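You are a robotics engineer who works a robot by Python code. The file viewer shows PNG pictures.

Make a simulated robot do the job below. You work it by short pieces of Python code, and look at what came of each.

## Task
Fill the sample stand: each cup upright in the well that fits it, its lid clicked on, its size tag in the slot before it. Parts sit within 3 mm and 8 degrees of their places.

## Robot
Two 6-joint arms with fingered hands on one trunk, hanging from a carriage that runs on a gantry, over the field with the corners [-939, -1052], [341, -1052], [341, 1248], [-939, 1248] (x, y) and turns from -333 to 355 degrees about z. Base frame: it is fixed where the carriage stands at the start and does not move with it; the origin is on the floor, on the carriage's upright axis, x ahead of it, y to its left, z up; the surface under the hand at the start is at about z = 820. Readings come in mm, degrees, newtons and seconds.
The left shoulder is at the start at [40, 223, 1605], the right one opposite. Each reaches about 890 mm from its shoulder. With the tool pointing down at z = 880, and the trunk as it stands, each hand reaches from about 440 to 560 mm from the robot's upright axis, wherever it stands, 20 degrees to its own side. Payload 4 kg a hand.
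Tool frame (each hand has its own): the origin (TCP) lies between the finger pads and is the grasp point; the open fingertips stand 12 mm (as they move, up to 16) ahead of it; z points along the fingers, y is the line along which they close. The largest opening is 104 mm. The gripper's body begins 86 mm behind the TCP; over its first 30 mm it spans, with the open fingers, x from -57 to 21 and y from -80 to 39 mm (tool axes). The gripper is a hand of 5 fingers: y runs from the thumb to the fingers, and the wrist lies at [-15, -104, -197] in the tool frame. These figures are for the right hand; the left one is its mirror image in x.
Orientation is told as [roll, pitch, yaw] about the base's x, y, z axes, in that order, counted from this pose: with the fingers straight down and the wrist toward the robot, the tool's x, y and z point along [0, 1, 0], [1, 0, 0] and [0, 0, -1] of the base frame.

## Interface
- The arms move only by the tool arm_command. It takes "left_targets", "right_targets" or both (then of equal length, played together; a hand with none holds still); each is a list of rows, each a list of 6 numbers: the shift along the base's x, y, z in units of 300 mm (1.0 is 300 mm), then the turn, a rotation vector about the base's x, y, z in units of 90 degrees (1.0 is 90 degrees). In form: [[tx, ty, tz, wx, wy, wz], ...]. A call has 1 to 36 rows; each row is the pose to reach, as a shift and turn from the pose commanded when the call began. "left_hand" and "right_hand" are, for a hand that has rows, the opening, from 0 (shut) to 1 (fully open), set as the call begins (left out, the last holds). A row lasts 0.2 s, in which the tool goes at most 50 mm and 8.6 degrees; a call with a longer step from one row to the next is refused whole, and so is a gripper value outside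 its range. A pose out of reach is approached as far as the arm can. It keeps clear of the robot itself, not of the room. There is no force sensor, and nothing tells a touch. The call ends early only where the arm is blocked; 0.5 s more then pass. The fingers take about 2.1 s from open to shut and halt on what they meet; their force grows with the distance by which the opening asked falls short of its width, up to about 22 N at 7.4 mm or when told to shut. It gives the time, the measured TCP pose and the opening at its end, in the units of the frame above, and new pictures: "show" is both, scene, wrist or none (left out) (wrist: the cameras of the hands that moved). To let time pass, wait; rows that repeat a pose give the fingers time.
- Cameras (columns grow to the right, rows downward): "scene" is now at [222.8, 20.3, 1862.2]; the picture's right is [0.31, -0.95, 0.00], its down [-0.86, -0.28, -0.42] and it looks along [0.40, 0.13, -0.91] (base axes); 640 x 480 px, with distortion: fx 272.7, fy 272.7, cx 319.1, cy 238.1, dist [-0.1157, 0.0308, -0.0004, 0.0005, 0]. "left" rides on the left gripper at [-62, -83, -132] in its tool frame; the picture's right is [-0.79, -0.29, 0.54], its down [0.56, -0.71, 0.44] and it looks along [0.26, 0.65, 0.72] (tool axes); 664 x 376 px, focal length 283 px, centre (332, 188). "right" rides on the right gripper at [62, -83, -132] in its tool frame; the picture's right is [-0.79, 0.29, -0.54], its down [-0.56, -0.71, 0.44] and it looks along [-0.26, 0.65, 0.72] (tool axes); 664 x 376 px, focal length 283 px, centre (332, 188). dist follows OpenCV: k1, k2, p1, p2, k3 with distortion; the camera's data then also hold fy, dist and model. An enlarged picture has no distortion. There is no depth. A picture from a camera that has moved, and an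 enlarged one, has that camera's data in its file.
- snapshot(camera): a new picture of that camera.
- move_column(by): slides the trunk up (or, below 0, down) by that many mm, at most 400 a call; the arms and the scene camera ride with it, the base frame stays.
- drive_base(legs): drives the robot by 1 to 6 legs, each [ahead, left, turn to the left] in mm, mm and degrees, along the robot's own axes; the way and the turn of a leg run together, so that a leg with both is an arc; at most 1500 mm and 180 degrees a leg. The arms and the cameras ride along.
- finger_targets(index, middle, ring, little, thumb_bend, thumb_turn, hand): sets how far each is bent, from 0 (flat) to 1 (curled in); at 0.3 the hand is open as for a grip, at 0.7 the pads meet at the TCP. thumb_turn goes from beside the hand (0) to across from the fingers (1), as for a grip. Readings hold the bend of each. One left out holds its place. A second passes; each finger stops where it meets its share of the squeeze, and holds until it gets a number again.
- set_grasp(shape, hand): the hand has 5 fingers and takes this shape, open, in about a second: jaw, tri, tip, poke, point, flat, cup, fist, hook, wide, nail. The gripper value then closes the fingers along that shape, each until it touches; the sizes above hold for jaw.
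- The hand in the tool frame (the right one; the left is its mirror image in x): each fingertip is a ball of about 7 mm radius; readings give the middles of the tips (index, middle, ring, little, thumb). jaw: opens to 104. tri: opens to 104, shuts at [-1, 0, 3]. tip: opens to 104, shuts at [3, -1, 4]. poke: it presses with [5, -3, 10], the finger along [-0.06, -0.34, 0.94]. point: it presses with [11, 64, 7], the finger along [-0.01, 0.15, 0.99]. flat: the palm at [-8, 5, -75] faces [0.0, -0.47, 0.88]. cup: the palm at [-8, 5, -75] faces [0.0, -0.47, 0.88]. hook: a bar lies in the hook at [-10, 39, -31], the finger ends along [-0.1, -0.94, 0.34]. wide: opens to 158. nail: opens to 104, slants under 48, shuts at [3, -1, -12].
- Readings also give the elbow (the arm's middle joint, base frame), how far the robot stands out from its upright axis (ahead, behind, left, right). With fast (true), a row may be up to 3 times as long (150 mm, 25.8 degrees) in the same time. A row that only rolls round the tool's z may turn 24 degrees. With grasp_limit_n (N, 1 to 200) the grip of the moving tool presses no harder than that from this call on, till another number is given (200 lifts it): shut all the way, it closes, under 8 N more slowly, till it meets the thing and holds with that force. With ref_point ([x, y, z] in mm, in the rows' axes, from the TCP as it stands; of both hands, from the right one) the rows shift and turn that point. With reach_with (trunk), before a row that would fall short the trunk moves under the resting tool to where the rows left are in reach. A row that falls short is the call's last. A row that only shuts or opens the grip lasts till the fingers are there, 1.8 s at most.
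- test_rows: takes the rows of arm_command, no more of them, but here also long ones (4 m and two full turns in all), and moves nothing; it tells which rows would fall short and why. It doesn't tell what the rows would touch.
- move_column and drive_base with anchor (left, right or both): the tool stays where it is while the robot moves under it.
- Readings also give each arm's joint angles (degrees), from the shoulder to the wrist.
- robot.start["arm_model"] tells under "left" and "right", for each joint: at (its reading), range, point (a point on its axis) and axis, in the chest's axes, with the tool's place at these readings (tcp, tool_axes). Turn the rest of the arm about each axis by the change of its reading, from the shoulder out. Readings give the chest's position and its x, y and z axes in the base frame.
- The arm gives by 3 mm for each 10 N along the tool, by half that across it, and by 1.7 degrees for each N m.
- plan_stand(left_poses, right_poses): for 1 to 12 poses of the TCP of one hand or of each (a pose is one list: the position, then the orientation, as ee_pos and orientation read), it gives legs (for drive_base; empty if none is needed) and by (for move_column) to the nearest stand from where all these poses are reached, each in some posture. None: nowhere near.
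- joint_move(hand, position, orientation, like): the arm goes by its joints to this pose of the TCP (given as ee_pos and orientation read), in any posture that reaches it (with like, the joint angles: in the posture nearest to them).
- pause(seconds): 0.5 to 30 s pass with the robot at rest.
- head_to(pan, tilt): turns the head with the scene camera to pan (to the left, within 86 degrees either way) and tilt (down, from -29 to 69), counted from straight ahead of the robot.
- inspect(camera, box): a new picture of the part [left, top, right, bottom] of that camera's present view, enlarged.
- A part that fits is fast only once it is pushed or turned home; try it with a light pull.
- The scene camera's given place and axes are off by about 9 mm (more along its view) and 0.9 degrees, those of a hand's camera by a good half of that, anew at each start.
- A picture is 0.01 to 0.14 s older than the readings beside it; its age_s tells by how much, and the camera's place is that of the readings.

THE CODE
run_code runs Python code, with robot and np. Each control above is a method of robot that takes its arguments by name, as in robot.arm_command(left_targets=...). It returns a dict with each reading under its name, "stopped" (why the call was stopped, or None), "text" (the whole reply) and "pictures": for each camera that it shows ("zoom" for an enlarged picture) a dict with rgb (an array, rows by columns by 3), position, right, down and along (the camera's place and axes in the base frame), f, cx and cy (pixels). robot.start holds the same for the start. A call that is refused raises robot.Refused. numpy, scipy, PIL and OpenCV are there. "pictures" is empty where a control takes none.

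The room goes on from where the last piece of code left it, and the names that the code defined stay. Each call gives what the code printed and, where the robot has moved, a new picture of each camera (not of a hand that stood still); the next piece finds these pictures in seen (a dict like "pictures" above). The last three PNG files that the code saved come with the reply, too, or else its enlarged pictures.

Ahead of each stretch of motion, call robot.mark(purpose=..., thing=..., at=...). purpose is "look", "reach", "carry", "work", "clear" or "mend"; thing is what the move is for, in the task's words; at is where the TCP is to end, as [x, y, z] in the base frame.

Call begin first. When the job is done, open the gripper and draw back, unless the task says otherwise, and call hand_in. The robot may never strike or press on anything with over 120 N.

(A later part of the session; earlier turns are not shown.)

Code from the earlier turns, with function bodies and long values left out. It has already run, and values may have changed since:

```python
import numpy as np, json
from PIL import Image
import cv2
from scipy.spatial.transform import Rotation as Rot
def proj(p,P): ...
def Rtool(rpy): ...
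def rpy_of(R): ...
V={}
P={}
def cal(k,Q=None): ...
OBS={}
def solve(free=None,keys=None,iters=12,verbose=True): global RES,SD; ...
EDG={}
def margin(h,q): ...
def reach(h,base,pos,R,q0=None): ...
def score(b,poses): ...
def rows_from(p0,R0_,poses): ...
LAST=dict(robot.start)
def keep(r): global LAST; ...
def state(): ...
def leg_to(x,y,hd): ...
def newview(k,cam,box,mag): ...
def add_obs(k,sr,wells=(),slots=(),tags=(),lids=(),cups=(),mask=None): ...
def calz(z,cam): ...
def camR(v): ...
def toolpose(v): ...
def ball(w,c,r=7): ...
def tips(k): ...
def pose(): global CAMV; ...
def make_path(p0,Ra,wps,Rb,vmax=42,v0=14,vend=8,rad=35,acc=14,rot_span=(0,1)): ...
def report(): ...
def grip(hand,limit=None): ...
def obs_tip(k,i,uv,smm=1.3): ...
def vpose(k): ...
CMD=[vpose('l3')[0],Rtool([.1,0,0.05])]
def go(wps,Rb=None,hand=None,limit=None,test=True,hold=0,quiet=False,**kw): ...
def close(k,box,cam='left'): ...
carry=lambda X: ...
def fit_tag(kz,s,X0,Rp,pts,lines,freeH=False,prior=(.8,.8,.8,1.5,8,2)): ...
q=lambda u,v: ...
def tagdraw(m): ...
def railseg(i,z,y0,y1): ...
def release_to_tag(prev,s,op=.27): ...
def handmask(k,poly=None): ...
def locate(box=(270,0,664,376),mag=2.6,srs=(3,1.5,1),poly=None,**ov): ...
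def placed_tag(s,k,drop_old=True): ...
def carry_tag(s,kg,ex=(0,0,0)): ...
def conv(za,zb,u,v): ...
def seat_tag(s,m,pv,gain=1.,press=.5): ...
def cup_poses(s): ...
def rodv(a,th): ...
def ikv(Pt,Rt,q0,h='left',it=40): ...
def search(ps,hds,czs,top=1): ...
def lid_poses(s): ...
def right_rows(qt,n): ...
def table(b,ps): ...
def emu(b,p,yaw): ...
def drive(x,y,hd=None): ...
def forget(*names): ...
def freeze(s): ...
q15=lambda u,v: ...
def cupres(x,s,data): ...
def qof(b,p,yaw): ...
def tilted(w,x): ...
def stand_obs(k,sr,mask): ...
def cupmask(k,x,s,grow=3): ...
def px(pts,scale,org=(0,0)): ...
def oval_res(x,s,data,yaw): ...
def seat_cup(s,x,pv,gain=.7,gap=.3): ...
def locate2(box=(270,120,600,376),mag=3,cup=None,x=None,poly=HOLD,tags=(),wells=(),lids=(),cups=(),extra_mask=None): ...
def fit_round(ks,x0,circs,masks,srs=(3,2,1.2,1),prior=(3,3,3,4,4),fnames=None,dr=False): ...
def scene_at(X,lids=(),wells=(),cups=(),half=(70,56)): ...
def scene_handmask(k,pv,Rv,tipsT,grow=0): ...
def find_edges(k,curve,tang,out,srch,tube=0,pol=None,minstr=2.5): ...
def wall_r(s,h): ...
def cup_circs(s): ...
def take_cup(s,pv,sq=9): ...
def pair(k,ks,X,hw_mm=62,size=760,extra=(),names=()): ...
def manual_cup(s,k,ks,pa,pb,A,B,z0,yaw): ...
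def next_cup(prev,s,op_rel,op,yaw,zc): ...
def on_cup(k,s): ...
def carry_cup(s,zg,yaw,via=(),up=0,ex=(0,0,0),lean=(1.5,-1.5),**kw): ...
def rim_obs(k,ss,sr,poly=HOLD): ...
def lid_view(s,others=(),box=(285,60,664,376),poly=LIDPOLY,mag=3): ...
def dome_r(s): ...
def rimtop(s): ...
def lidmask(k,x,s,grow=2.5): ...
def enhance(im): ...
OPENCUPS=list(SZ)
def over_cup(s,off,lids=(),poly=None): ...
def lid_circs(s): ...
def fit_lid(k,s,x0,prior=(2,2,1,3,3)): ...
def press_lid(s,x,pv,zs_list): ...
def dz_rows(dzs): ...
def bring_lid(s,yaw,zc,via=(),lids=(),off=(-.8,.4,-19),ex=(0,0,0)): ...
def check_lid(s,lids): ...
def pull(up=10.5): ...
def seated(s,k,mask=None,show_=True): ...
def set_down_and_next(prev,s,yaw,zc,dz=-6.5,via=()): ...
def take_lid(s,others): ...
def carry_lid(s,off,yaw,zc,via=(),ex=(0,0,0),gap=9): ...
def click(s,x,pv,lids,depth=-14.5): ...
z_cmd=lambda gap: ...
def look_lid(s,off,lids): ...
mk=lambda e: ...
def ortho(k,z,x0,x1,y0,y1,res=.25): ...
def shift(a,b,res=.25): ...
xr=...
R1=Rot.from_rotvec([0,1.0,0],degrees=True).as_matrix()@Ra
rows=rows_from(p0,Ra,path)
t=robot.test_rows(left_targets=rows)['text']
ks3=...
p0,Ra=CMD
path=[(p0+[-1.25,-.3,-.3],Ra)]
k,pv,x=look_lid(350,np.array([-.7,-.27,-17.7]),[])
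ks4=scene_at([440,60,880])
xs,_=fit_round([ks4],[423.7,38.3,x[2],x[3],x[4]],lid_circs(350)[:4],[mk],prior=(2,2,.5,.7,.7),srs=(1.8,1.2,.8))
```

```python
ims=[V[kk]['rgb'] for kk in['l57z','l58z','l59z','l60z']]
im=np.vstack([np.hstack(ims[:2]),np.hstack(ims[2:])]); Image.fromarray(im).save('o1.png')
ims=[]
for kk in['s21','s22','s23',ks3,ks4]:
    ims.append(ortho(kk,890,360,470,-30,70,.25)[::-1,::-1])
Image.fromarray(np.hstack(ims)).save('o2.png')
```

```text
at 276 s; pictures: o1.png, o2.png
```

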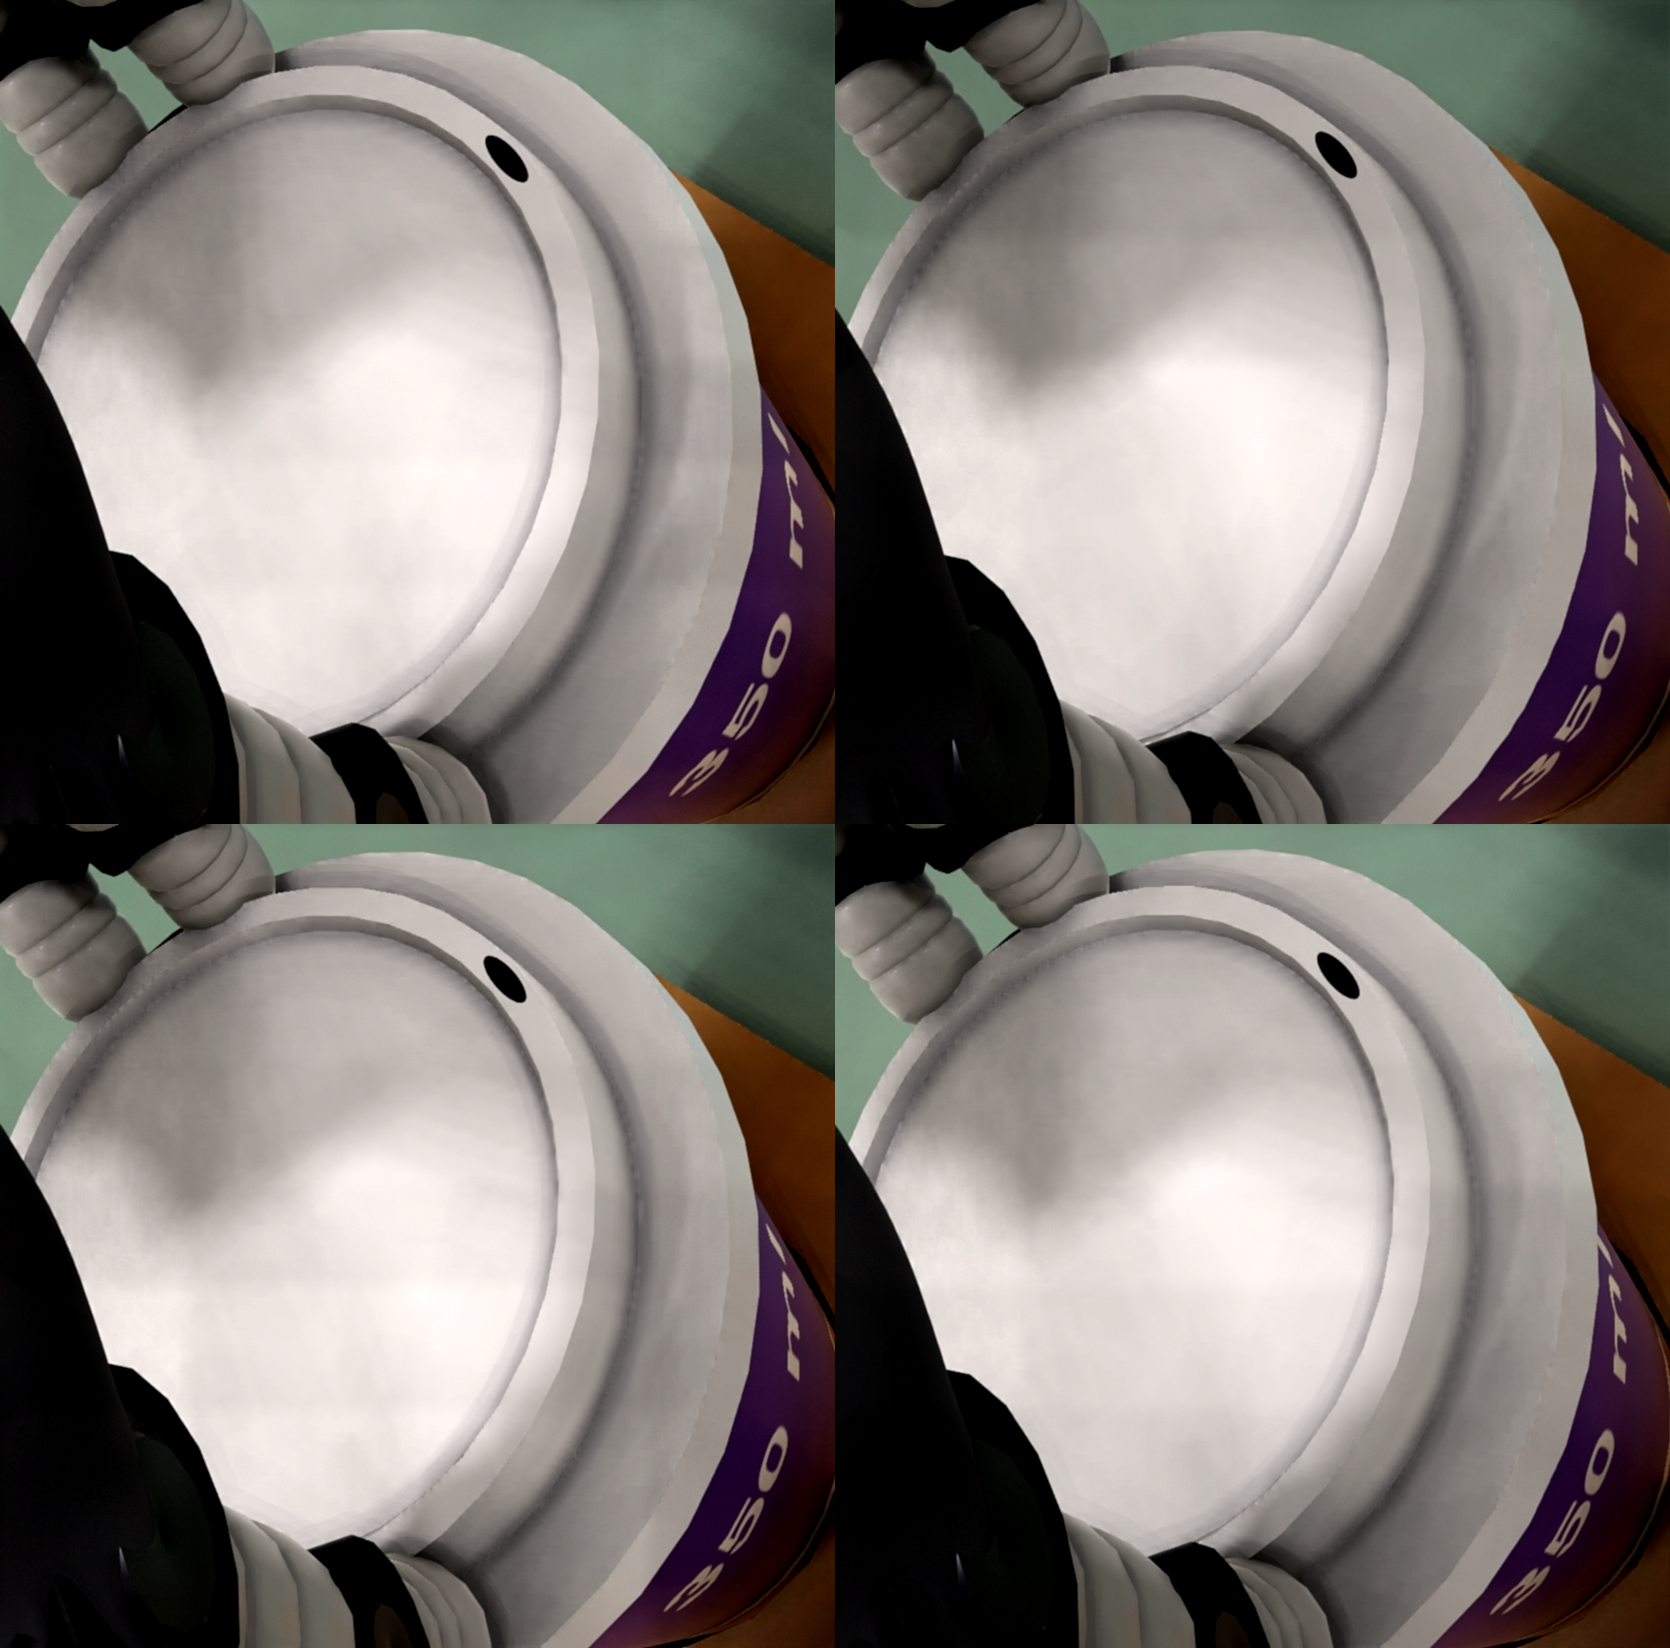

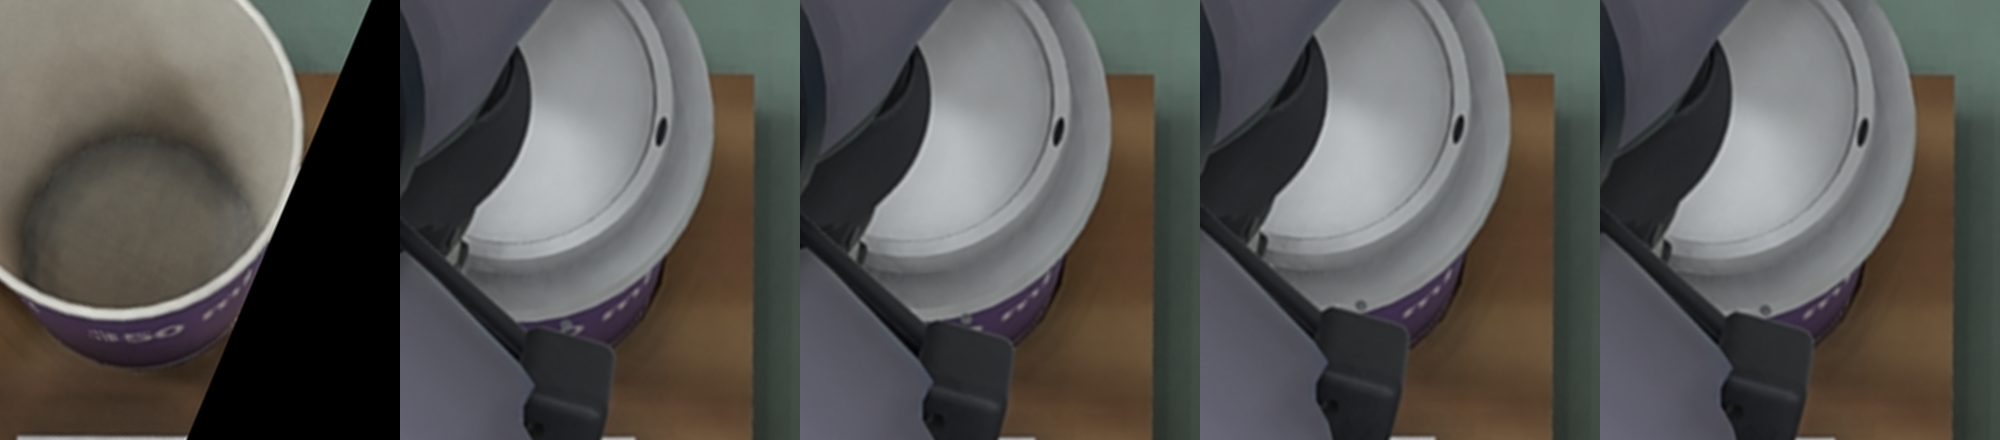

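```python
p0,Ra=CMD
D=lambda f:Rot.from_rotvec([.4*f,-.9*f,0],degrees=True).as_matrix()@Ra
path=[(p0+[.5,.8,0],Ra),(p0+[.5,.8,-1.4],Ra),(p0+[.1,.7,-2.6],Ra),(p0+[0,.7,-3.8],D(.5)),(p0+[0,.65,-5.0],D(1))]
keep(robot.arm_command(left_targets=rows_from(p0,Ra,path))); CMD[:]=path[-1]; print(CMD[0],rpy_of(CMD[1])); report()
k,pv,x=look_lid(350,np.array([-.9,-.5,-17.6]),[])
ks5=scene_at([440,60,880])
xs,_=fit_round([ks5],[423.7,38.3,x[2],x[3],x[4]],lid_circs(350)[:4],[mk],prior=(2,2,.5,.7,.7),srs=(1.8,1.2,.8))
print('scene: lid-rim',xs[:2]-[423.72,38.29],xs[2]-rimtop(350))
```

```text
[423.51  38.45 938.75] [  1.11  -1.49 -25.  ]
t 277.1 tcp [423.62  38.45 938.5 ] rpy [  0.66  -1.14 -24.82] read [423.4, 38.9, 937.2] open 71.6 tips [[-9.0, 42.8, 5.4], [9.9, 41.6, 4.1], [25.9, -6.9, -56.6], [42.4, -10.0, -62.6], [0.6, -43.8, 2.8]]
iters 4 rms 0.21 n 14 worst [(('l61', 'stF'), 0.3), (('l61', 'stR'), 0.1)]
l61 vis [424.42  39.16 938.53] [  0.7   -1.15 -24.81] vis-cmd [ 0.91  0.71 -0.23] sd [0.53 0.38 0.64]
round fit [423.39  38.81 920.96   0.82   0.46  -0.  ] sd [0.23 0.06 0.3  0.2  0.21 0.01] n [13, 18, 50, 37, 17] median res 0.32
lid - rim [-0.55  0.51] gap -4.517888359144877 off [ -1.03  -0.35 -17.57]
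round fit [423.34  38.75 920.92   0.67   0.46  -0.  ] sd [0.25 0.14 0.5  0.5  0.45 0.01] n [5, 19, 37, 38] median res 0.34
scene: lid-rim [-0.38  0.46] -4.556010269183048
at 277 s; pictures: scene, left, fit.png
```

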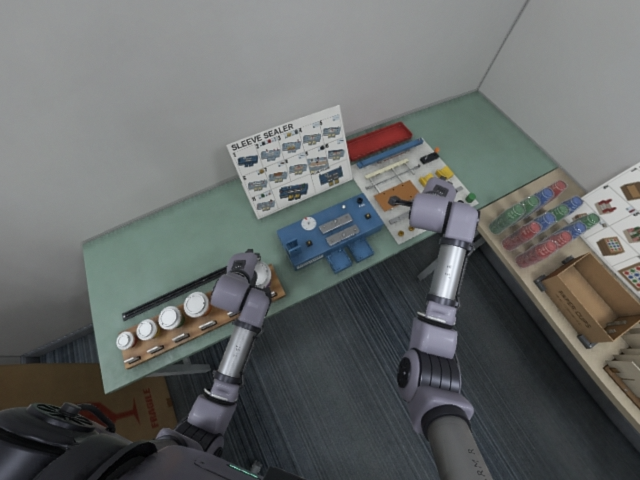

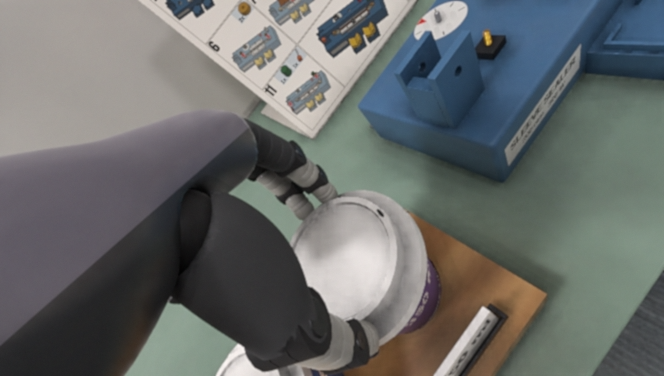

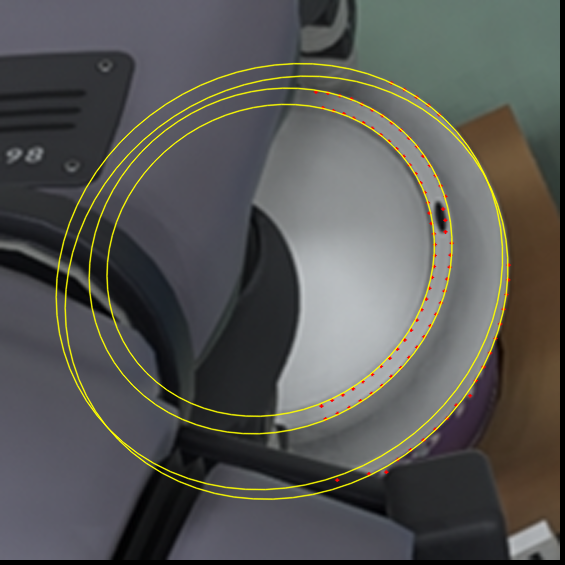

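```python
e0=-0.3
robot.mark(purpose='work',thing='350 ml lid',at=[423.5,38.2,928.3])
p0,Ra=CMD; R1=Rot.from_rotvec([-.5,-.2,0],degrees=True).as_matrix()@Ra
path=[(p0+[0,-.15,-2.6],R1),(p0+[0,-.25,-5.3],R1),(p0+[0,-.25,-8],R1),(p0+[0,-.25,-10.5],R1)]
keep(robot.arm_command(left_targets=rows_from(p0,Ra,path))); CMD[:]=path[-1]; print(CMD[0],rpy_of(CMD[1])); report()
k,pv,x=look_lid(350,np.array([-1,-.35,-16]),[])
print('defl',(pv-CMD[0])[2]-e0)
```

```text
[423.51  38.2  928.25] [  0.74  -1.88 -24.99]
t 278.4 tcp [425.54  37.49 935.6 ] rpy [  0.81  -1.84 -24.71] read [426.6, 36.5, 935.5] open 69.9 tips [[-9.5, 41.0, 4.5], [10.1, 40.0, 2.7], [27.2, -6.8, -63.1], [42.6, -7.7, -67.6], [-0.5, -45.8, 2.8]]
iters 4 rms 0.2 n 13 worst [(('l62', 'stF'), 0.4), (('l62', 'stR'), 0.1)]
l62 vis [426.49  37.72 935.71] [  0.83  -1.86 -24.72] vis-cmd [ 2.98 -0.48  7.46] sd [0.54 0.38 0.64]
round fit [423.83  38.08 919.81   0.15   0.35  -0.  ] sd [0.27 0.07 0.34 0.2  0.22 0.01] n [13, 17, 49, 38, 16] median res 0.34
lid - rim [-0.11 -0.22] gap -5.663333865548452 off [ -2.66   0.36 -15.9 ]
defl 7.75632153229667
at 278 s; pictures: scene, left, fit.png
```

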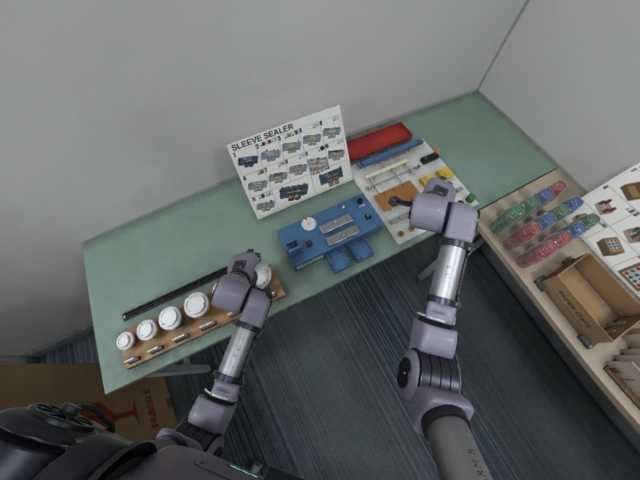

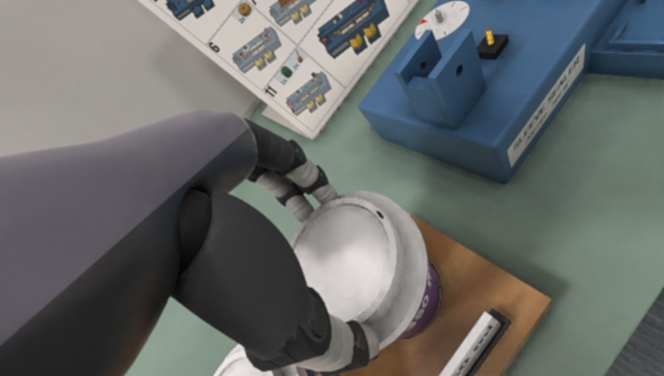

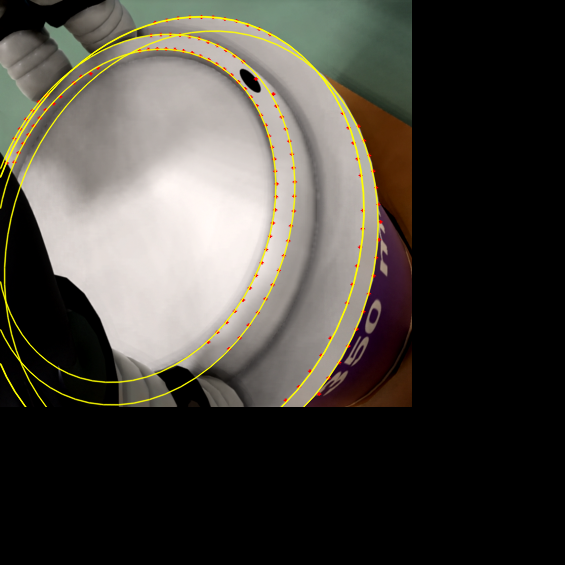

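```python
p0,Ra=CMD; up=14.
print(robot.test_rows(left_targets=rows_from(p0,Ra,[(p0+[0,0,d],Ra) for d in(up*.37,up*.72,up)]))['text'])
robot.mark(purpose='work',thing='350 ml lid',at=[float(p0[0]),float(p0[1]),float(p0[2]+up)])
pull(up)
k,pv,x=look_lid(350,np.array([-1.5,-.2,-17]),[])
Image.fromarray(np.hstack([V['l62z']['rgb'],V[k+'z']['rgb']])).save('o2.png')
```

```text
every row is in reach
left fingertips at the last pose, as now bent (base frame): [[457.0, 13.0, 939.0], [464.0, 31.0, 940.0], [427.0, 66.0, 1005.0], [432.0, 81.0, 1010.0], [382.0, 58.0, 937.0]]
cmd [423.51  38.2  942.25]
t 279.5 tcp [423.4   38.26 941.72] rpy [  0.69  -1.67 -24.73] read [423.4, 39.9, 941.5] open 71.8 tips [[-9.4, 41.7, 4.4], [9.5, 40.8, 3.8], [27.4, -5.2, -63.0], [42.8, -7.5, -67.6], [0.4, -43.5, 2.8]]
iters 4 rms 0.22 n 14 worst [(('l63', 'stF'), 0.3), (('l63', 'stR'), 0.1)]
l63 vis [424.12  39.24 941.82] [  0.73  -1.69 -24.73] vis-cmd [ 0.62  1.04 -0.43] sd [0.53 0.38 0.64]
round fit [422.72  38.52 924.76  -1.5    0.68  -0.  ] sd [0.23 0.06 0.29 0.2  0.2  0.01] n [12, 19, 47, 39, 12] median res 0.32
lid - rim [-1.22  0.22] gap -0.7170796751324815 off [ -1.4   -0.72 -17.06]
at 280 s; pictures: scene, left, o1.png, fit.png, o2.png
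```

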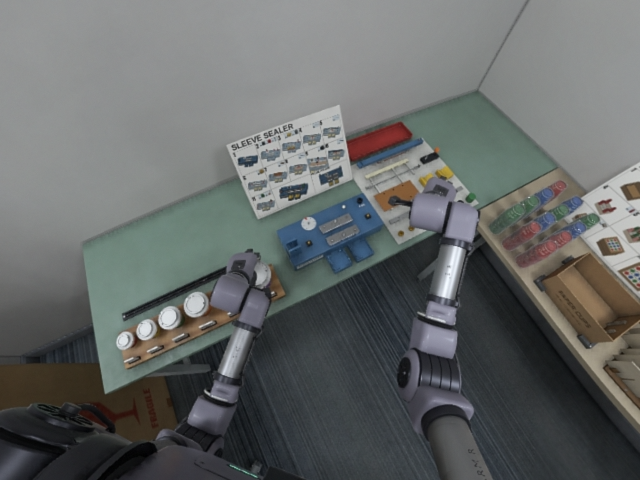

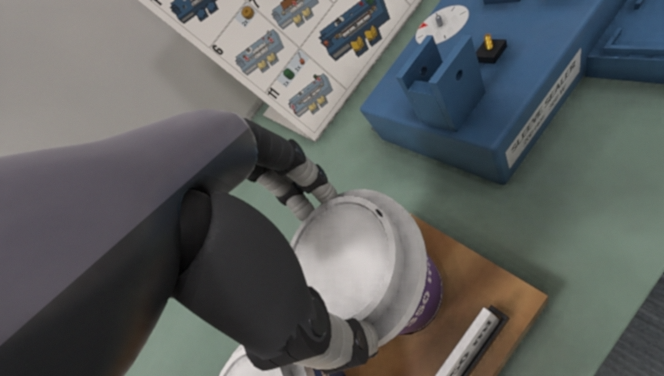

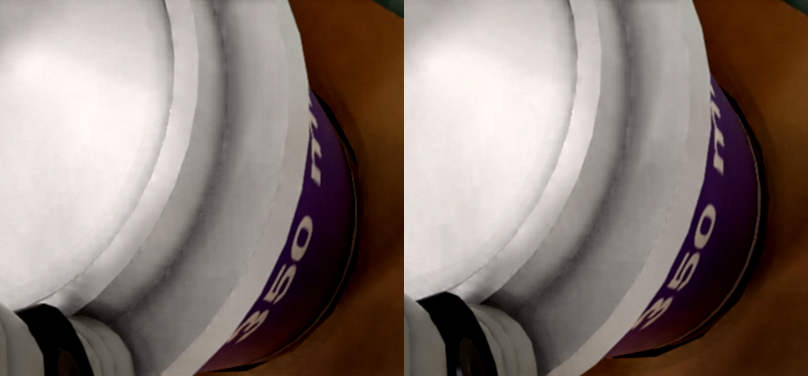

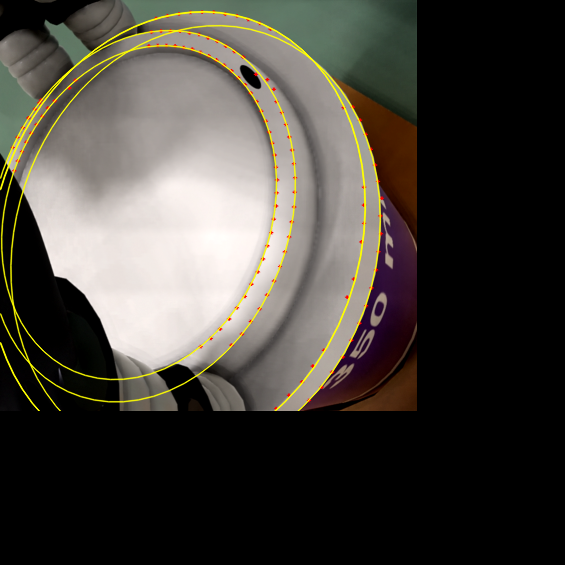

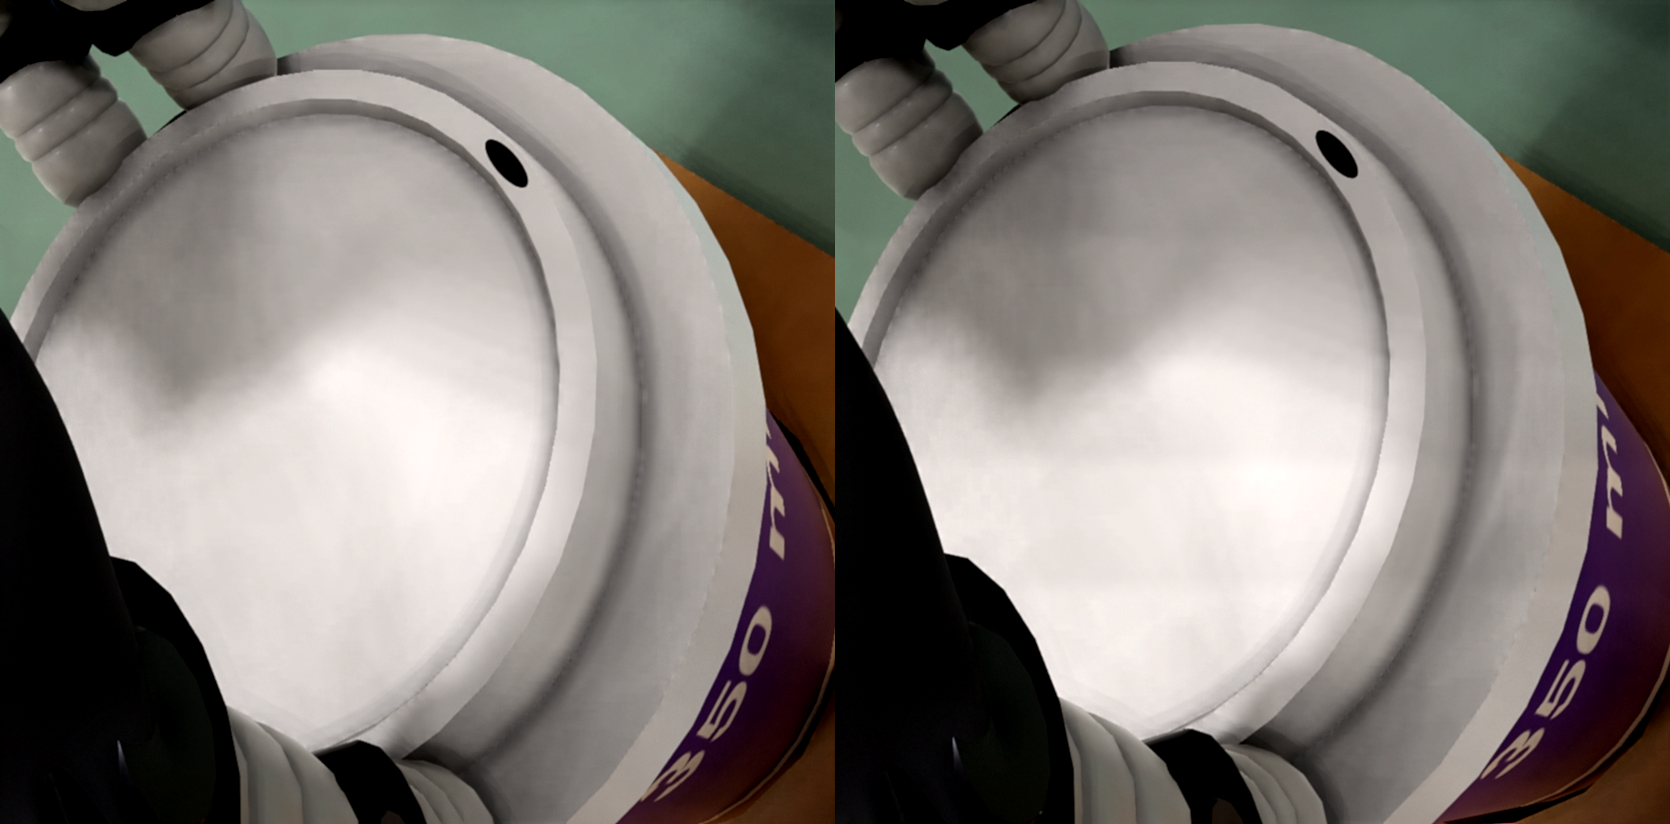

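```python
def unwrap(k,c,R=np.eye(3),piv=None,a0=170,a1=290,z0=850,z1=900):
    ang=np.radians(np.arange(a0,a1,.25)); zz=np.arange(z1,z0,-.2); A,Z=np.meshgrid(ang,zz)
    zb=P['zt'][0]+P['Cz350'][0]; r=P['Cb350'][0]+(P['Cr350'][0]-.6-P['Cb350'][0])*(Z-zb)/P['Ch350'][0]
    X=np.c_[(r*np.cos(A)).ravel(),(r*np.sin(A)).ravel(),Z.ravel()-piv]@R.T+c
    u=proj(cal(k),X).reshape(*A.shape,2).astype(np.float32)
    return cv2.remap(V[k]['rgb'],u[...,0],u[...,1],cv2.INTER_CUBIC)
zl=rimtop(350)-5.9
Rl=lambda a,b:Rot.from_rotvec([a,b,0],degrees=True).as_matrix()
row1=[unwrap(kk,np.r_[P['C350'],zl],piv=zl) for kk in['l57z','l61z','l62z','l63z']]
row2=[unwrap('l62z',np.array([423.83,38.08,919.81]),Rl(.15,.35),piv=zl),unwrap('l63z',x[:3],Rl(x[3],x[4]),piv=zl)]
row2+= [np.zeros_like(row2[0])]*2
im=np.vstack([np.hstack(row1),np.hstack(row2)]).copy()
for yy in range(0,im.shape[0],50): cv2.line(im,(0,yy),(im.shape[1],yy),(0,255,255),1)
Image.fromarray(im).save('o1.png')
ks6=scene_at([440,60,880])
ims=[ortho(kk,850,360,470,-30,70,.25)[::-1,::-1] for kk in['s23',ks5,ks6]]
Image.fromarray(np.hstack(ims)).save('o2.png')
```

```text
at 280 s; pictures: o1.png, o2.png
```

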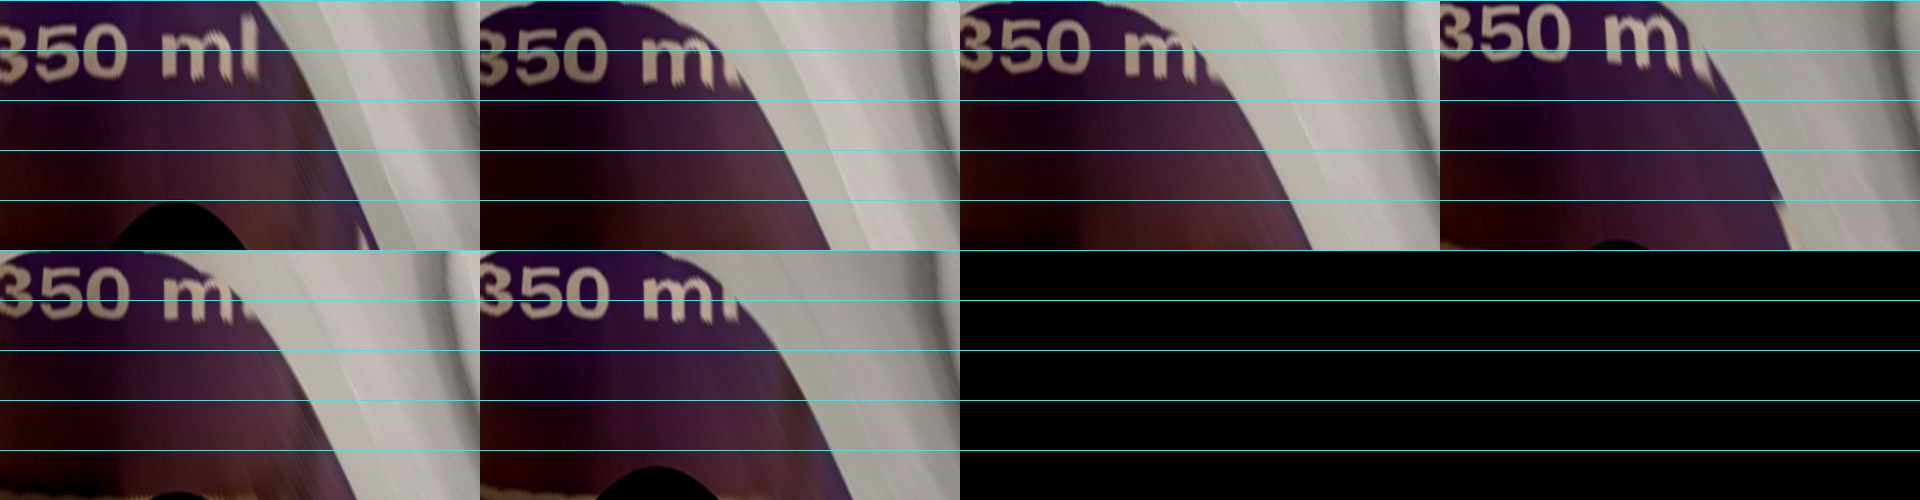

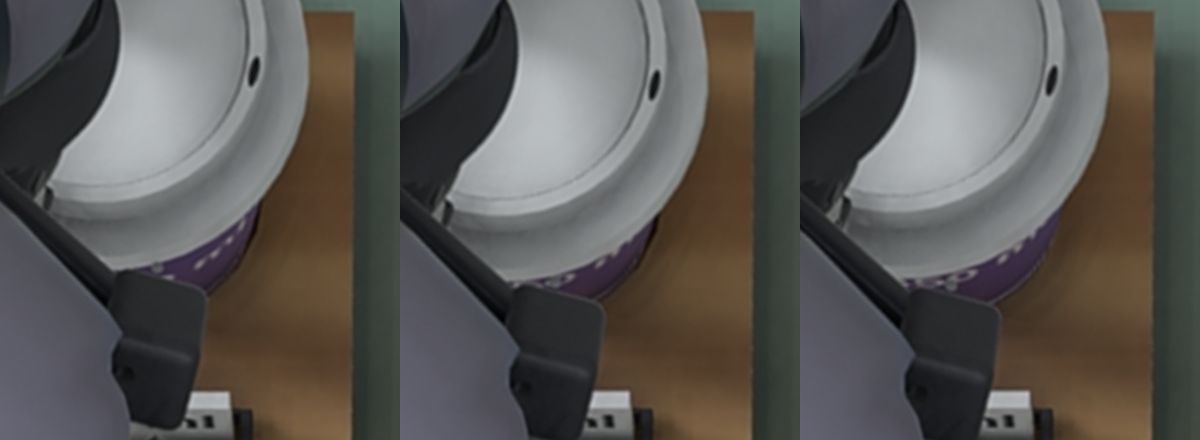

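```python
p0,Ra=CMD; R1=Rot.from_rotvec([1.4,-.5,0],degrees=True).as_matrix()@Ra
robot.mark(purpose='carry',thing='350 ml cup with its lid',at=[float(p0[0]+.6),float(p0[1]-.8),float(p0[2]-6.2)])
path=[(p0+[.6,-.8,-2.6],R1),(p0+[.6,-.8,-6.2],R1)]
keep(robot.arm_command(left_targets=rows_from(p0,Ra,path))); CMD[:]=path[-1]; print(CMD[0],rpy_of(CMD[1])); report()
OPENCUPS.remove(350)
k,pv,x=look_lid(350,np.array([-1.2,-.3,-17]),[])
print('lid-well',x[:2]-P['W350'])
p=CMD[0].copy()
for wps,rp in[([[p[0],p[1],975],[470,60,1030],[500,120,1060]],[0,0,-25]),([[p[0],p[1],975],[470,30,1030],[500,0,1070]],[0,0,-30])]:
    pa=make_path(CMD[0],CMD[1],wps,Rtool(rp),rad=[15,40],v0=10); print(len(pa),robot.test_rows(left_targets=rows_from(CMD[0],CMD[1],pa))['text'])
```

```text
[424.11  37.4  936.05] [  2.22  -1.74 -25.04]
t 280.5 tcp [424.73  37.64 936.8 ] rpy [  2.03  -1.85 -24.81] read [425.0, 37.3, 935.9] open 68.8 tips [[-9.2, 41.3, 3.7], [9.5, 40.8, 3.8], [27.0, -5.2, -63.8], [43.5, -7.1, -68.2], [0.4, -43.5, 2.8]]
iters 4 rms 0.26 n 13 worst [(('l64', 'stF'), 0.4), (('l64', 'stR'), 0.2)]
l64 vis [424.98  38.03 936.8 ] [  2.05  -1.85 -24.81] vis-cmd [0.87 0.63 0.74] sd [0.54 0.38 0.64]
round fit [423.62  37.73 919.93  -0.26  -0.    -0.  ] sd [0.23 0.06 0.29 0.2  0.2  0.01] n [13, 19, 47, 39, 16] median res 0.33
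lid - rim [-0.33 -0.57] gap -5.541883931913844 off [ -1.36  -0.31 -16.86]
lid-well [-0.04  0.19]
7 every row is in reach
left fingertips at the last pose, as now bent (base frame): [[534.0, 95.0, 1055.0], [542.0, 112.0, 1055.0], [507.0, 147.0, 1123.0], [511.0, 163.0, 1128.0], [460.0, 139.0, 1056.0]]
7 every row is in reach
left fingertips at the last pose, as now bent (base frame): [[531.0, -28.0, 1065.0], [541.0, -11.0, 1065.0], [509.0, 27.0, 1133.0], [515.0, 42.0, 1138.0], [462.0, 22.0, 1066.0]]
at 281 s; pictures: scene, left, fit.png
```

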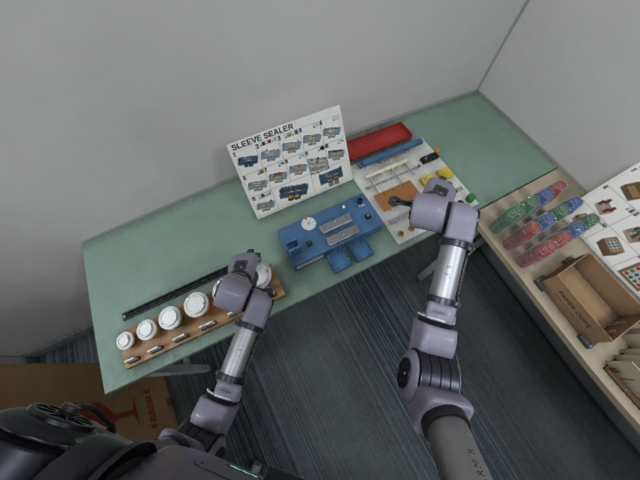

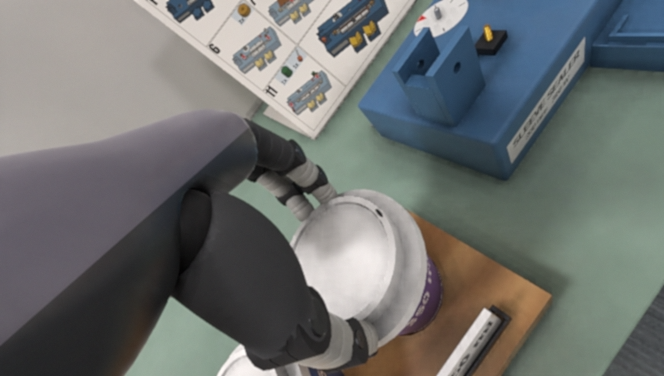

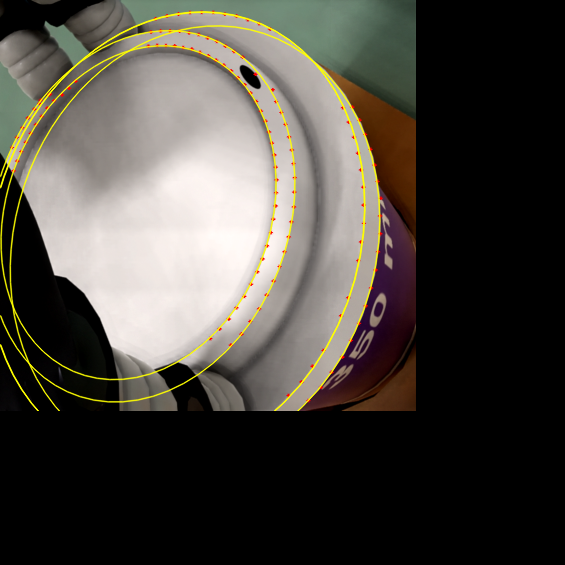

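```python
p=CMD[0].copy()
wps=[[p[0],p[1],985],[455,-5,1060]]
pa=make_path(CMD[0],CMD[1],wps,Rtool([0,0,-32]),rad=[22],v0=12,rot_span=(.25,1))
t=robot.test_rows(left_targets=rows_from(CMD[0],CMD[1],pa))['text']; print(len(pa),t)
if t.startswith('every row is in reach'):
    robot.mark(purpose='clear',thing='350 ml lid',at=[455.,-5.,1060.])
    grip((2*dome_r(350)+12)/104,10)
    go(wps,[0,0,-32],hand=1.,rad=[22],v0=12,rot_span=(.25,1))
    state(); print(LAST['right_ee_pos'],LAST['right_opening'])
```

```text
6 every row is in reach
left fingertips at the last pose, as now bent (base frame): [[485.0, -34.0, 1055.0], [495.0, -18.0, 1055.0], [465.0, 21.0, 1123.0], [471.0, 36.0, 1128.0], [418.0, 19.0, 1056.0]]
t 282.2 tcp [424.78  38.04 935.88] rpy [  2.04  -1.82 -24.79] read [424.0, 37.6, 935.2] open 86.3 tips [[-10.2, 52.0, 3.3], [9.5, 51.2, 4.3], [25.5, -7.9, -55.6], [42.5, -10.6, -61.8], [-0.4, -52.6, 2.5]]
6 rows; cmd [ 455.   -5. 1060.] [  0.   0. -32.]
t 284.0 tcp [ 455.17   -4.13 1059.63] rpy [ -0.28   0.12 -31.88] read [455.8, -4.2, 1059.5] open 103.7 tips [[-10.7, 58.3, 3.1], [9.9, 58.9, 4.3], [25.5, -7.9, -55.6], [42.5, -10.6, -61.8], [0.8, -58.7, 1.7]]
t 284.0 L [455.8, -4.2, 1059.5] [-0.2, 0.2, -31.9] open 103.7 base [-53.6, 124.5, -45.6] chest z 1481.2 q [-1.5, -5.5, 0.0, 118.6, -12.5, -80.6, 9.7]
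[335.8, -479.2, 1098.3] 103.6
at 284 s; pictures: scene, left
```

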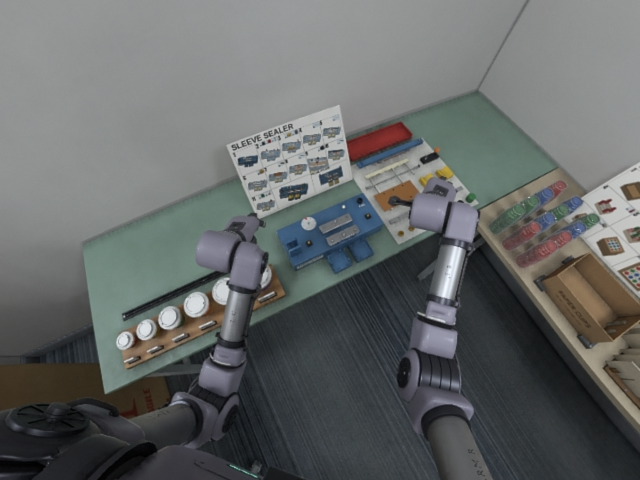

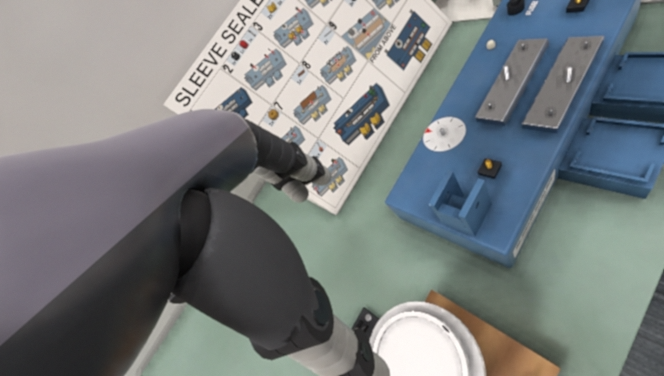

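```python
ks=scene_at([440,280,860],half=(100,72))
print(SD['v_'+ks],P['v_'+ks],[(n,len(EDG[(q_,n)])) for q_,n in EDG if q_==ks])
Image.fromarray(V[ks]['rgb']).save('o1.png')
fits=[]
for s in[65,100,150,200]:
    seated(s,ks); fits.append(np.array(Image.open('fit.png')))
Image.fromarray(np.vstack([np.hstack(fits[:2]),np.hstack(fits[2:])])).save('fit.png')
```

```text
[0.63 0.67 0.59 0.04 0.04 0.02] [ 0.06  0.52  0.94 -0.04  0.02 -0.02] [('stR', 12), ('stL', 10), ('stB', 39), ('stF', 50)]
round fit [426.05 502.46 874.8   -0.36  -0.03   0.  ] sd [0.33 0.54 0.85 0.26 0.29 0.01] n [41, 31, 90, 77] median res 0.14
  seated 65 lid - well [-0.62 -0.96] bottom - rim top -6.15 tilt [-0.36 -0.03]
round fit [426.2  424.25 882.2   -0.07   0.15   0.  ] sd [0.33 0.46 0.84 0.24 0.27 0.01] n [40, 33, 90, 87] median res 0.2
  seated 100 lid - well [-0.04 -1.18] bottom - rim top -6.12 tilt [-0.07  0.15]
round fit [425.63 339.49 893.49  -0.23   0.23   0.  ] sd [0.33 0.38 0.83 0.24 0.25 0.01] n [40, 35, 90, 90] median res 0.16
  seated 150 lid - well [-0.03  0.04] bottom - rim top -6.47 tilt [-0.23  0.23]
round fit [425.26 245.87 902.25  -0.13   0.12   0.  ] sd [0.33 0.28 0.81 0.27 0.25 0.01] n [40, 34, 87, 90] median res 0.2
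  seated 200 lid - well [ 0.21 -0.11] bottom - rim top -5.9 tilt [-0.13  0.12]
at 284 s; pictures: o1.png, fit.png
```

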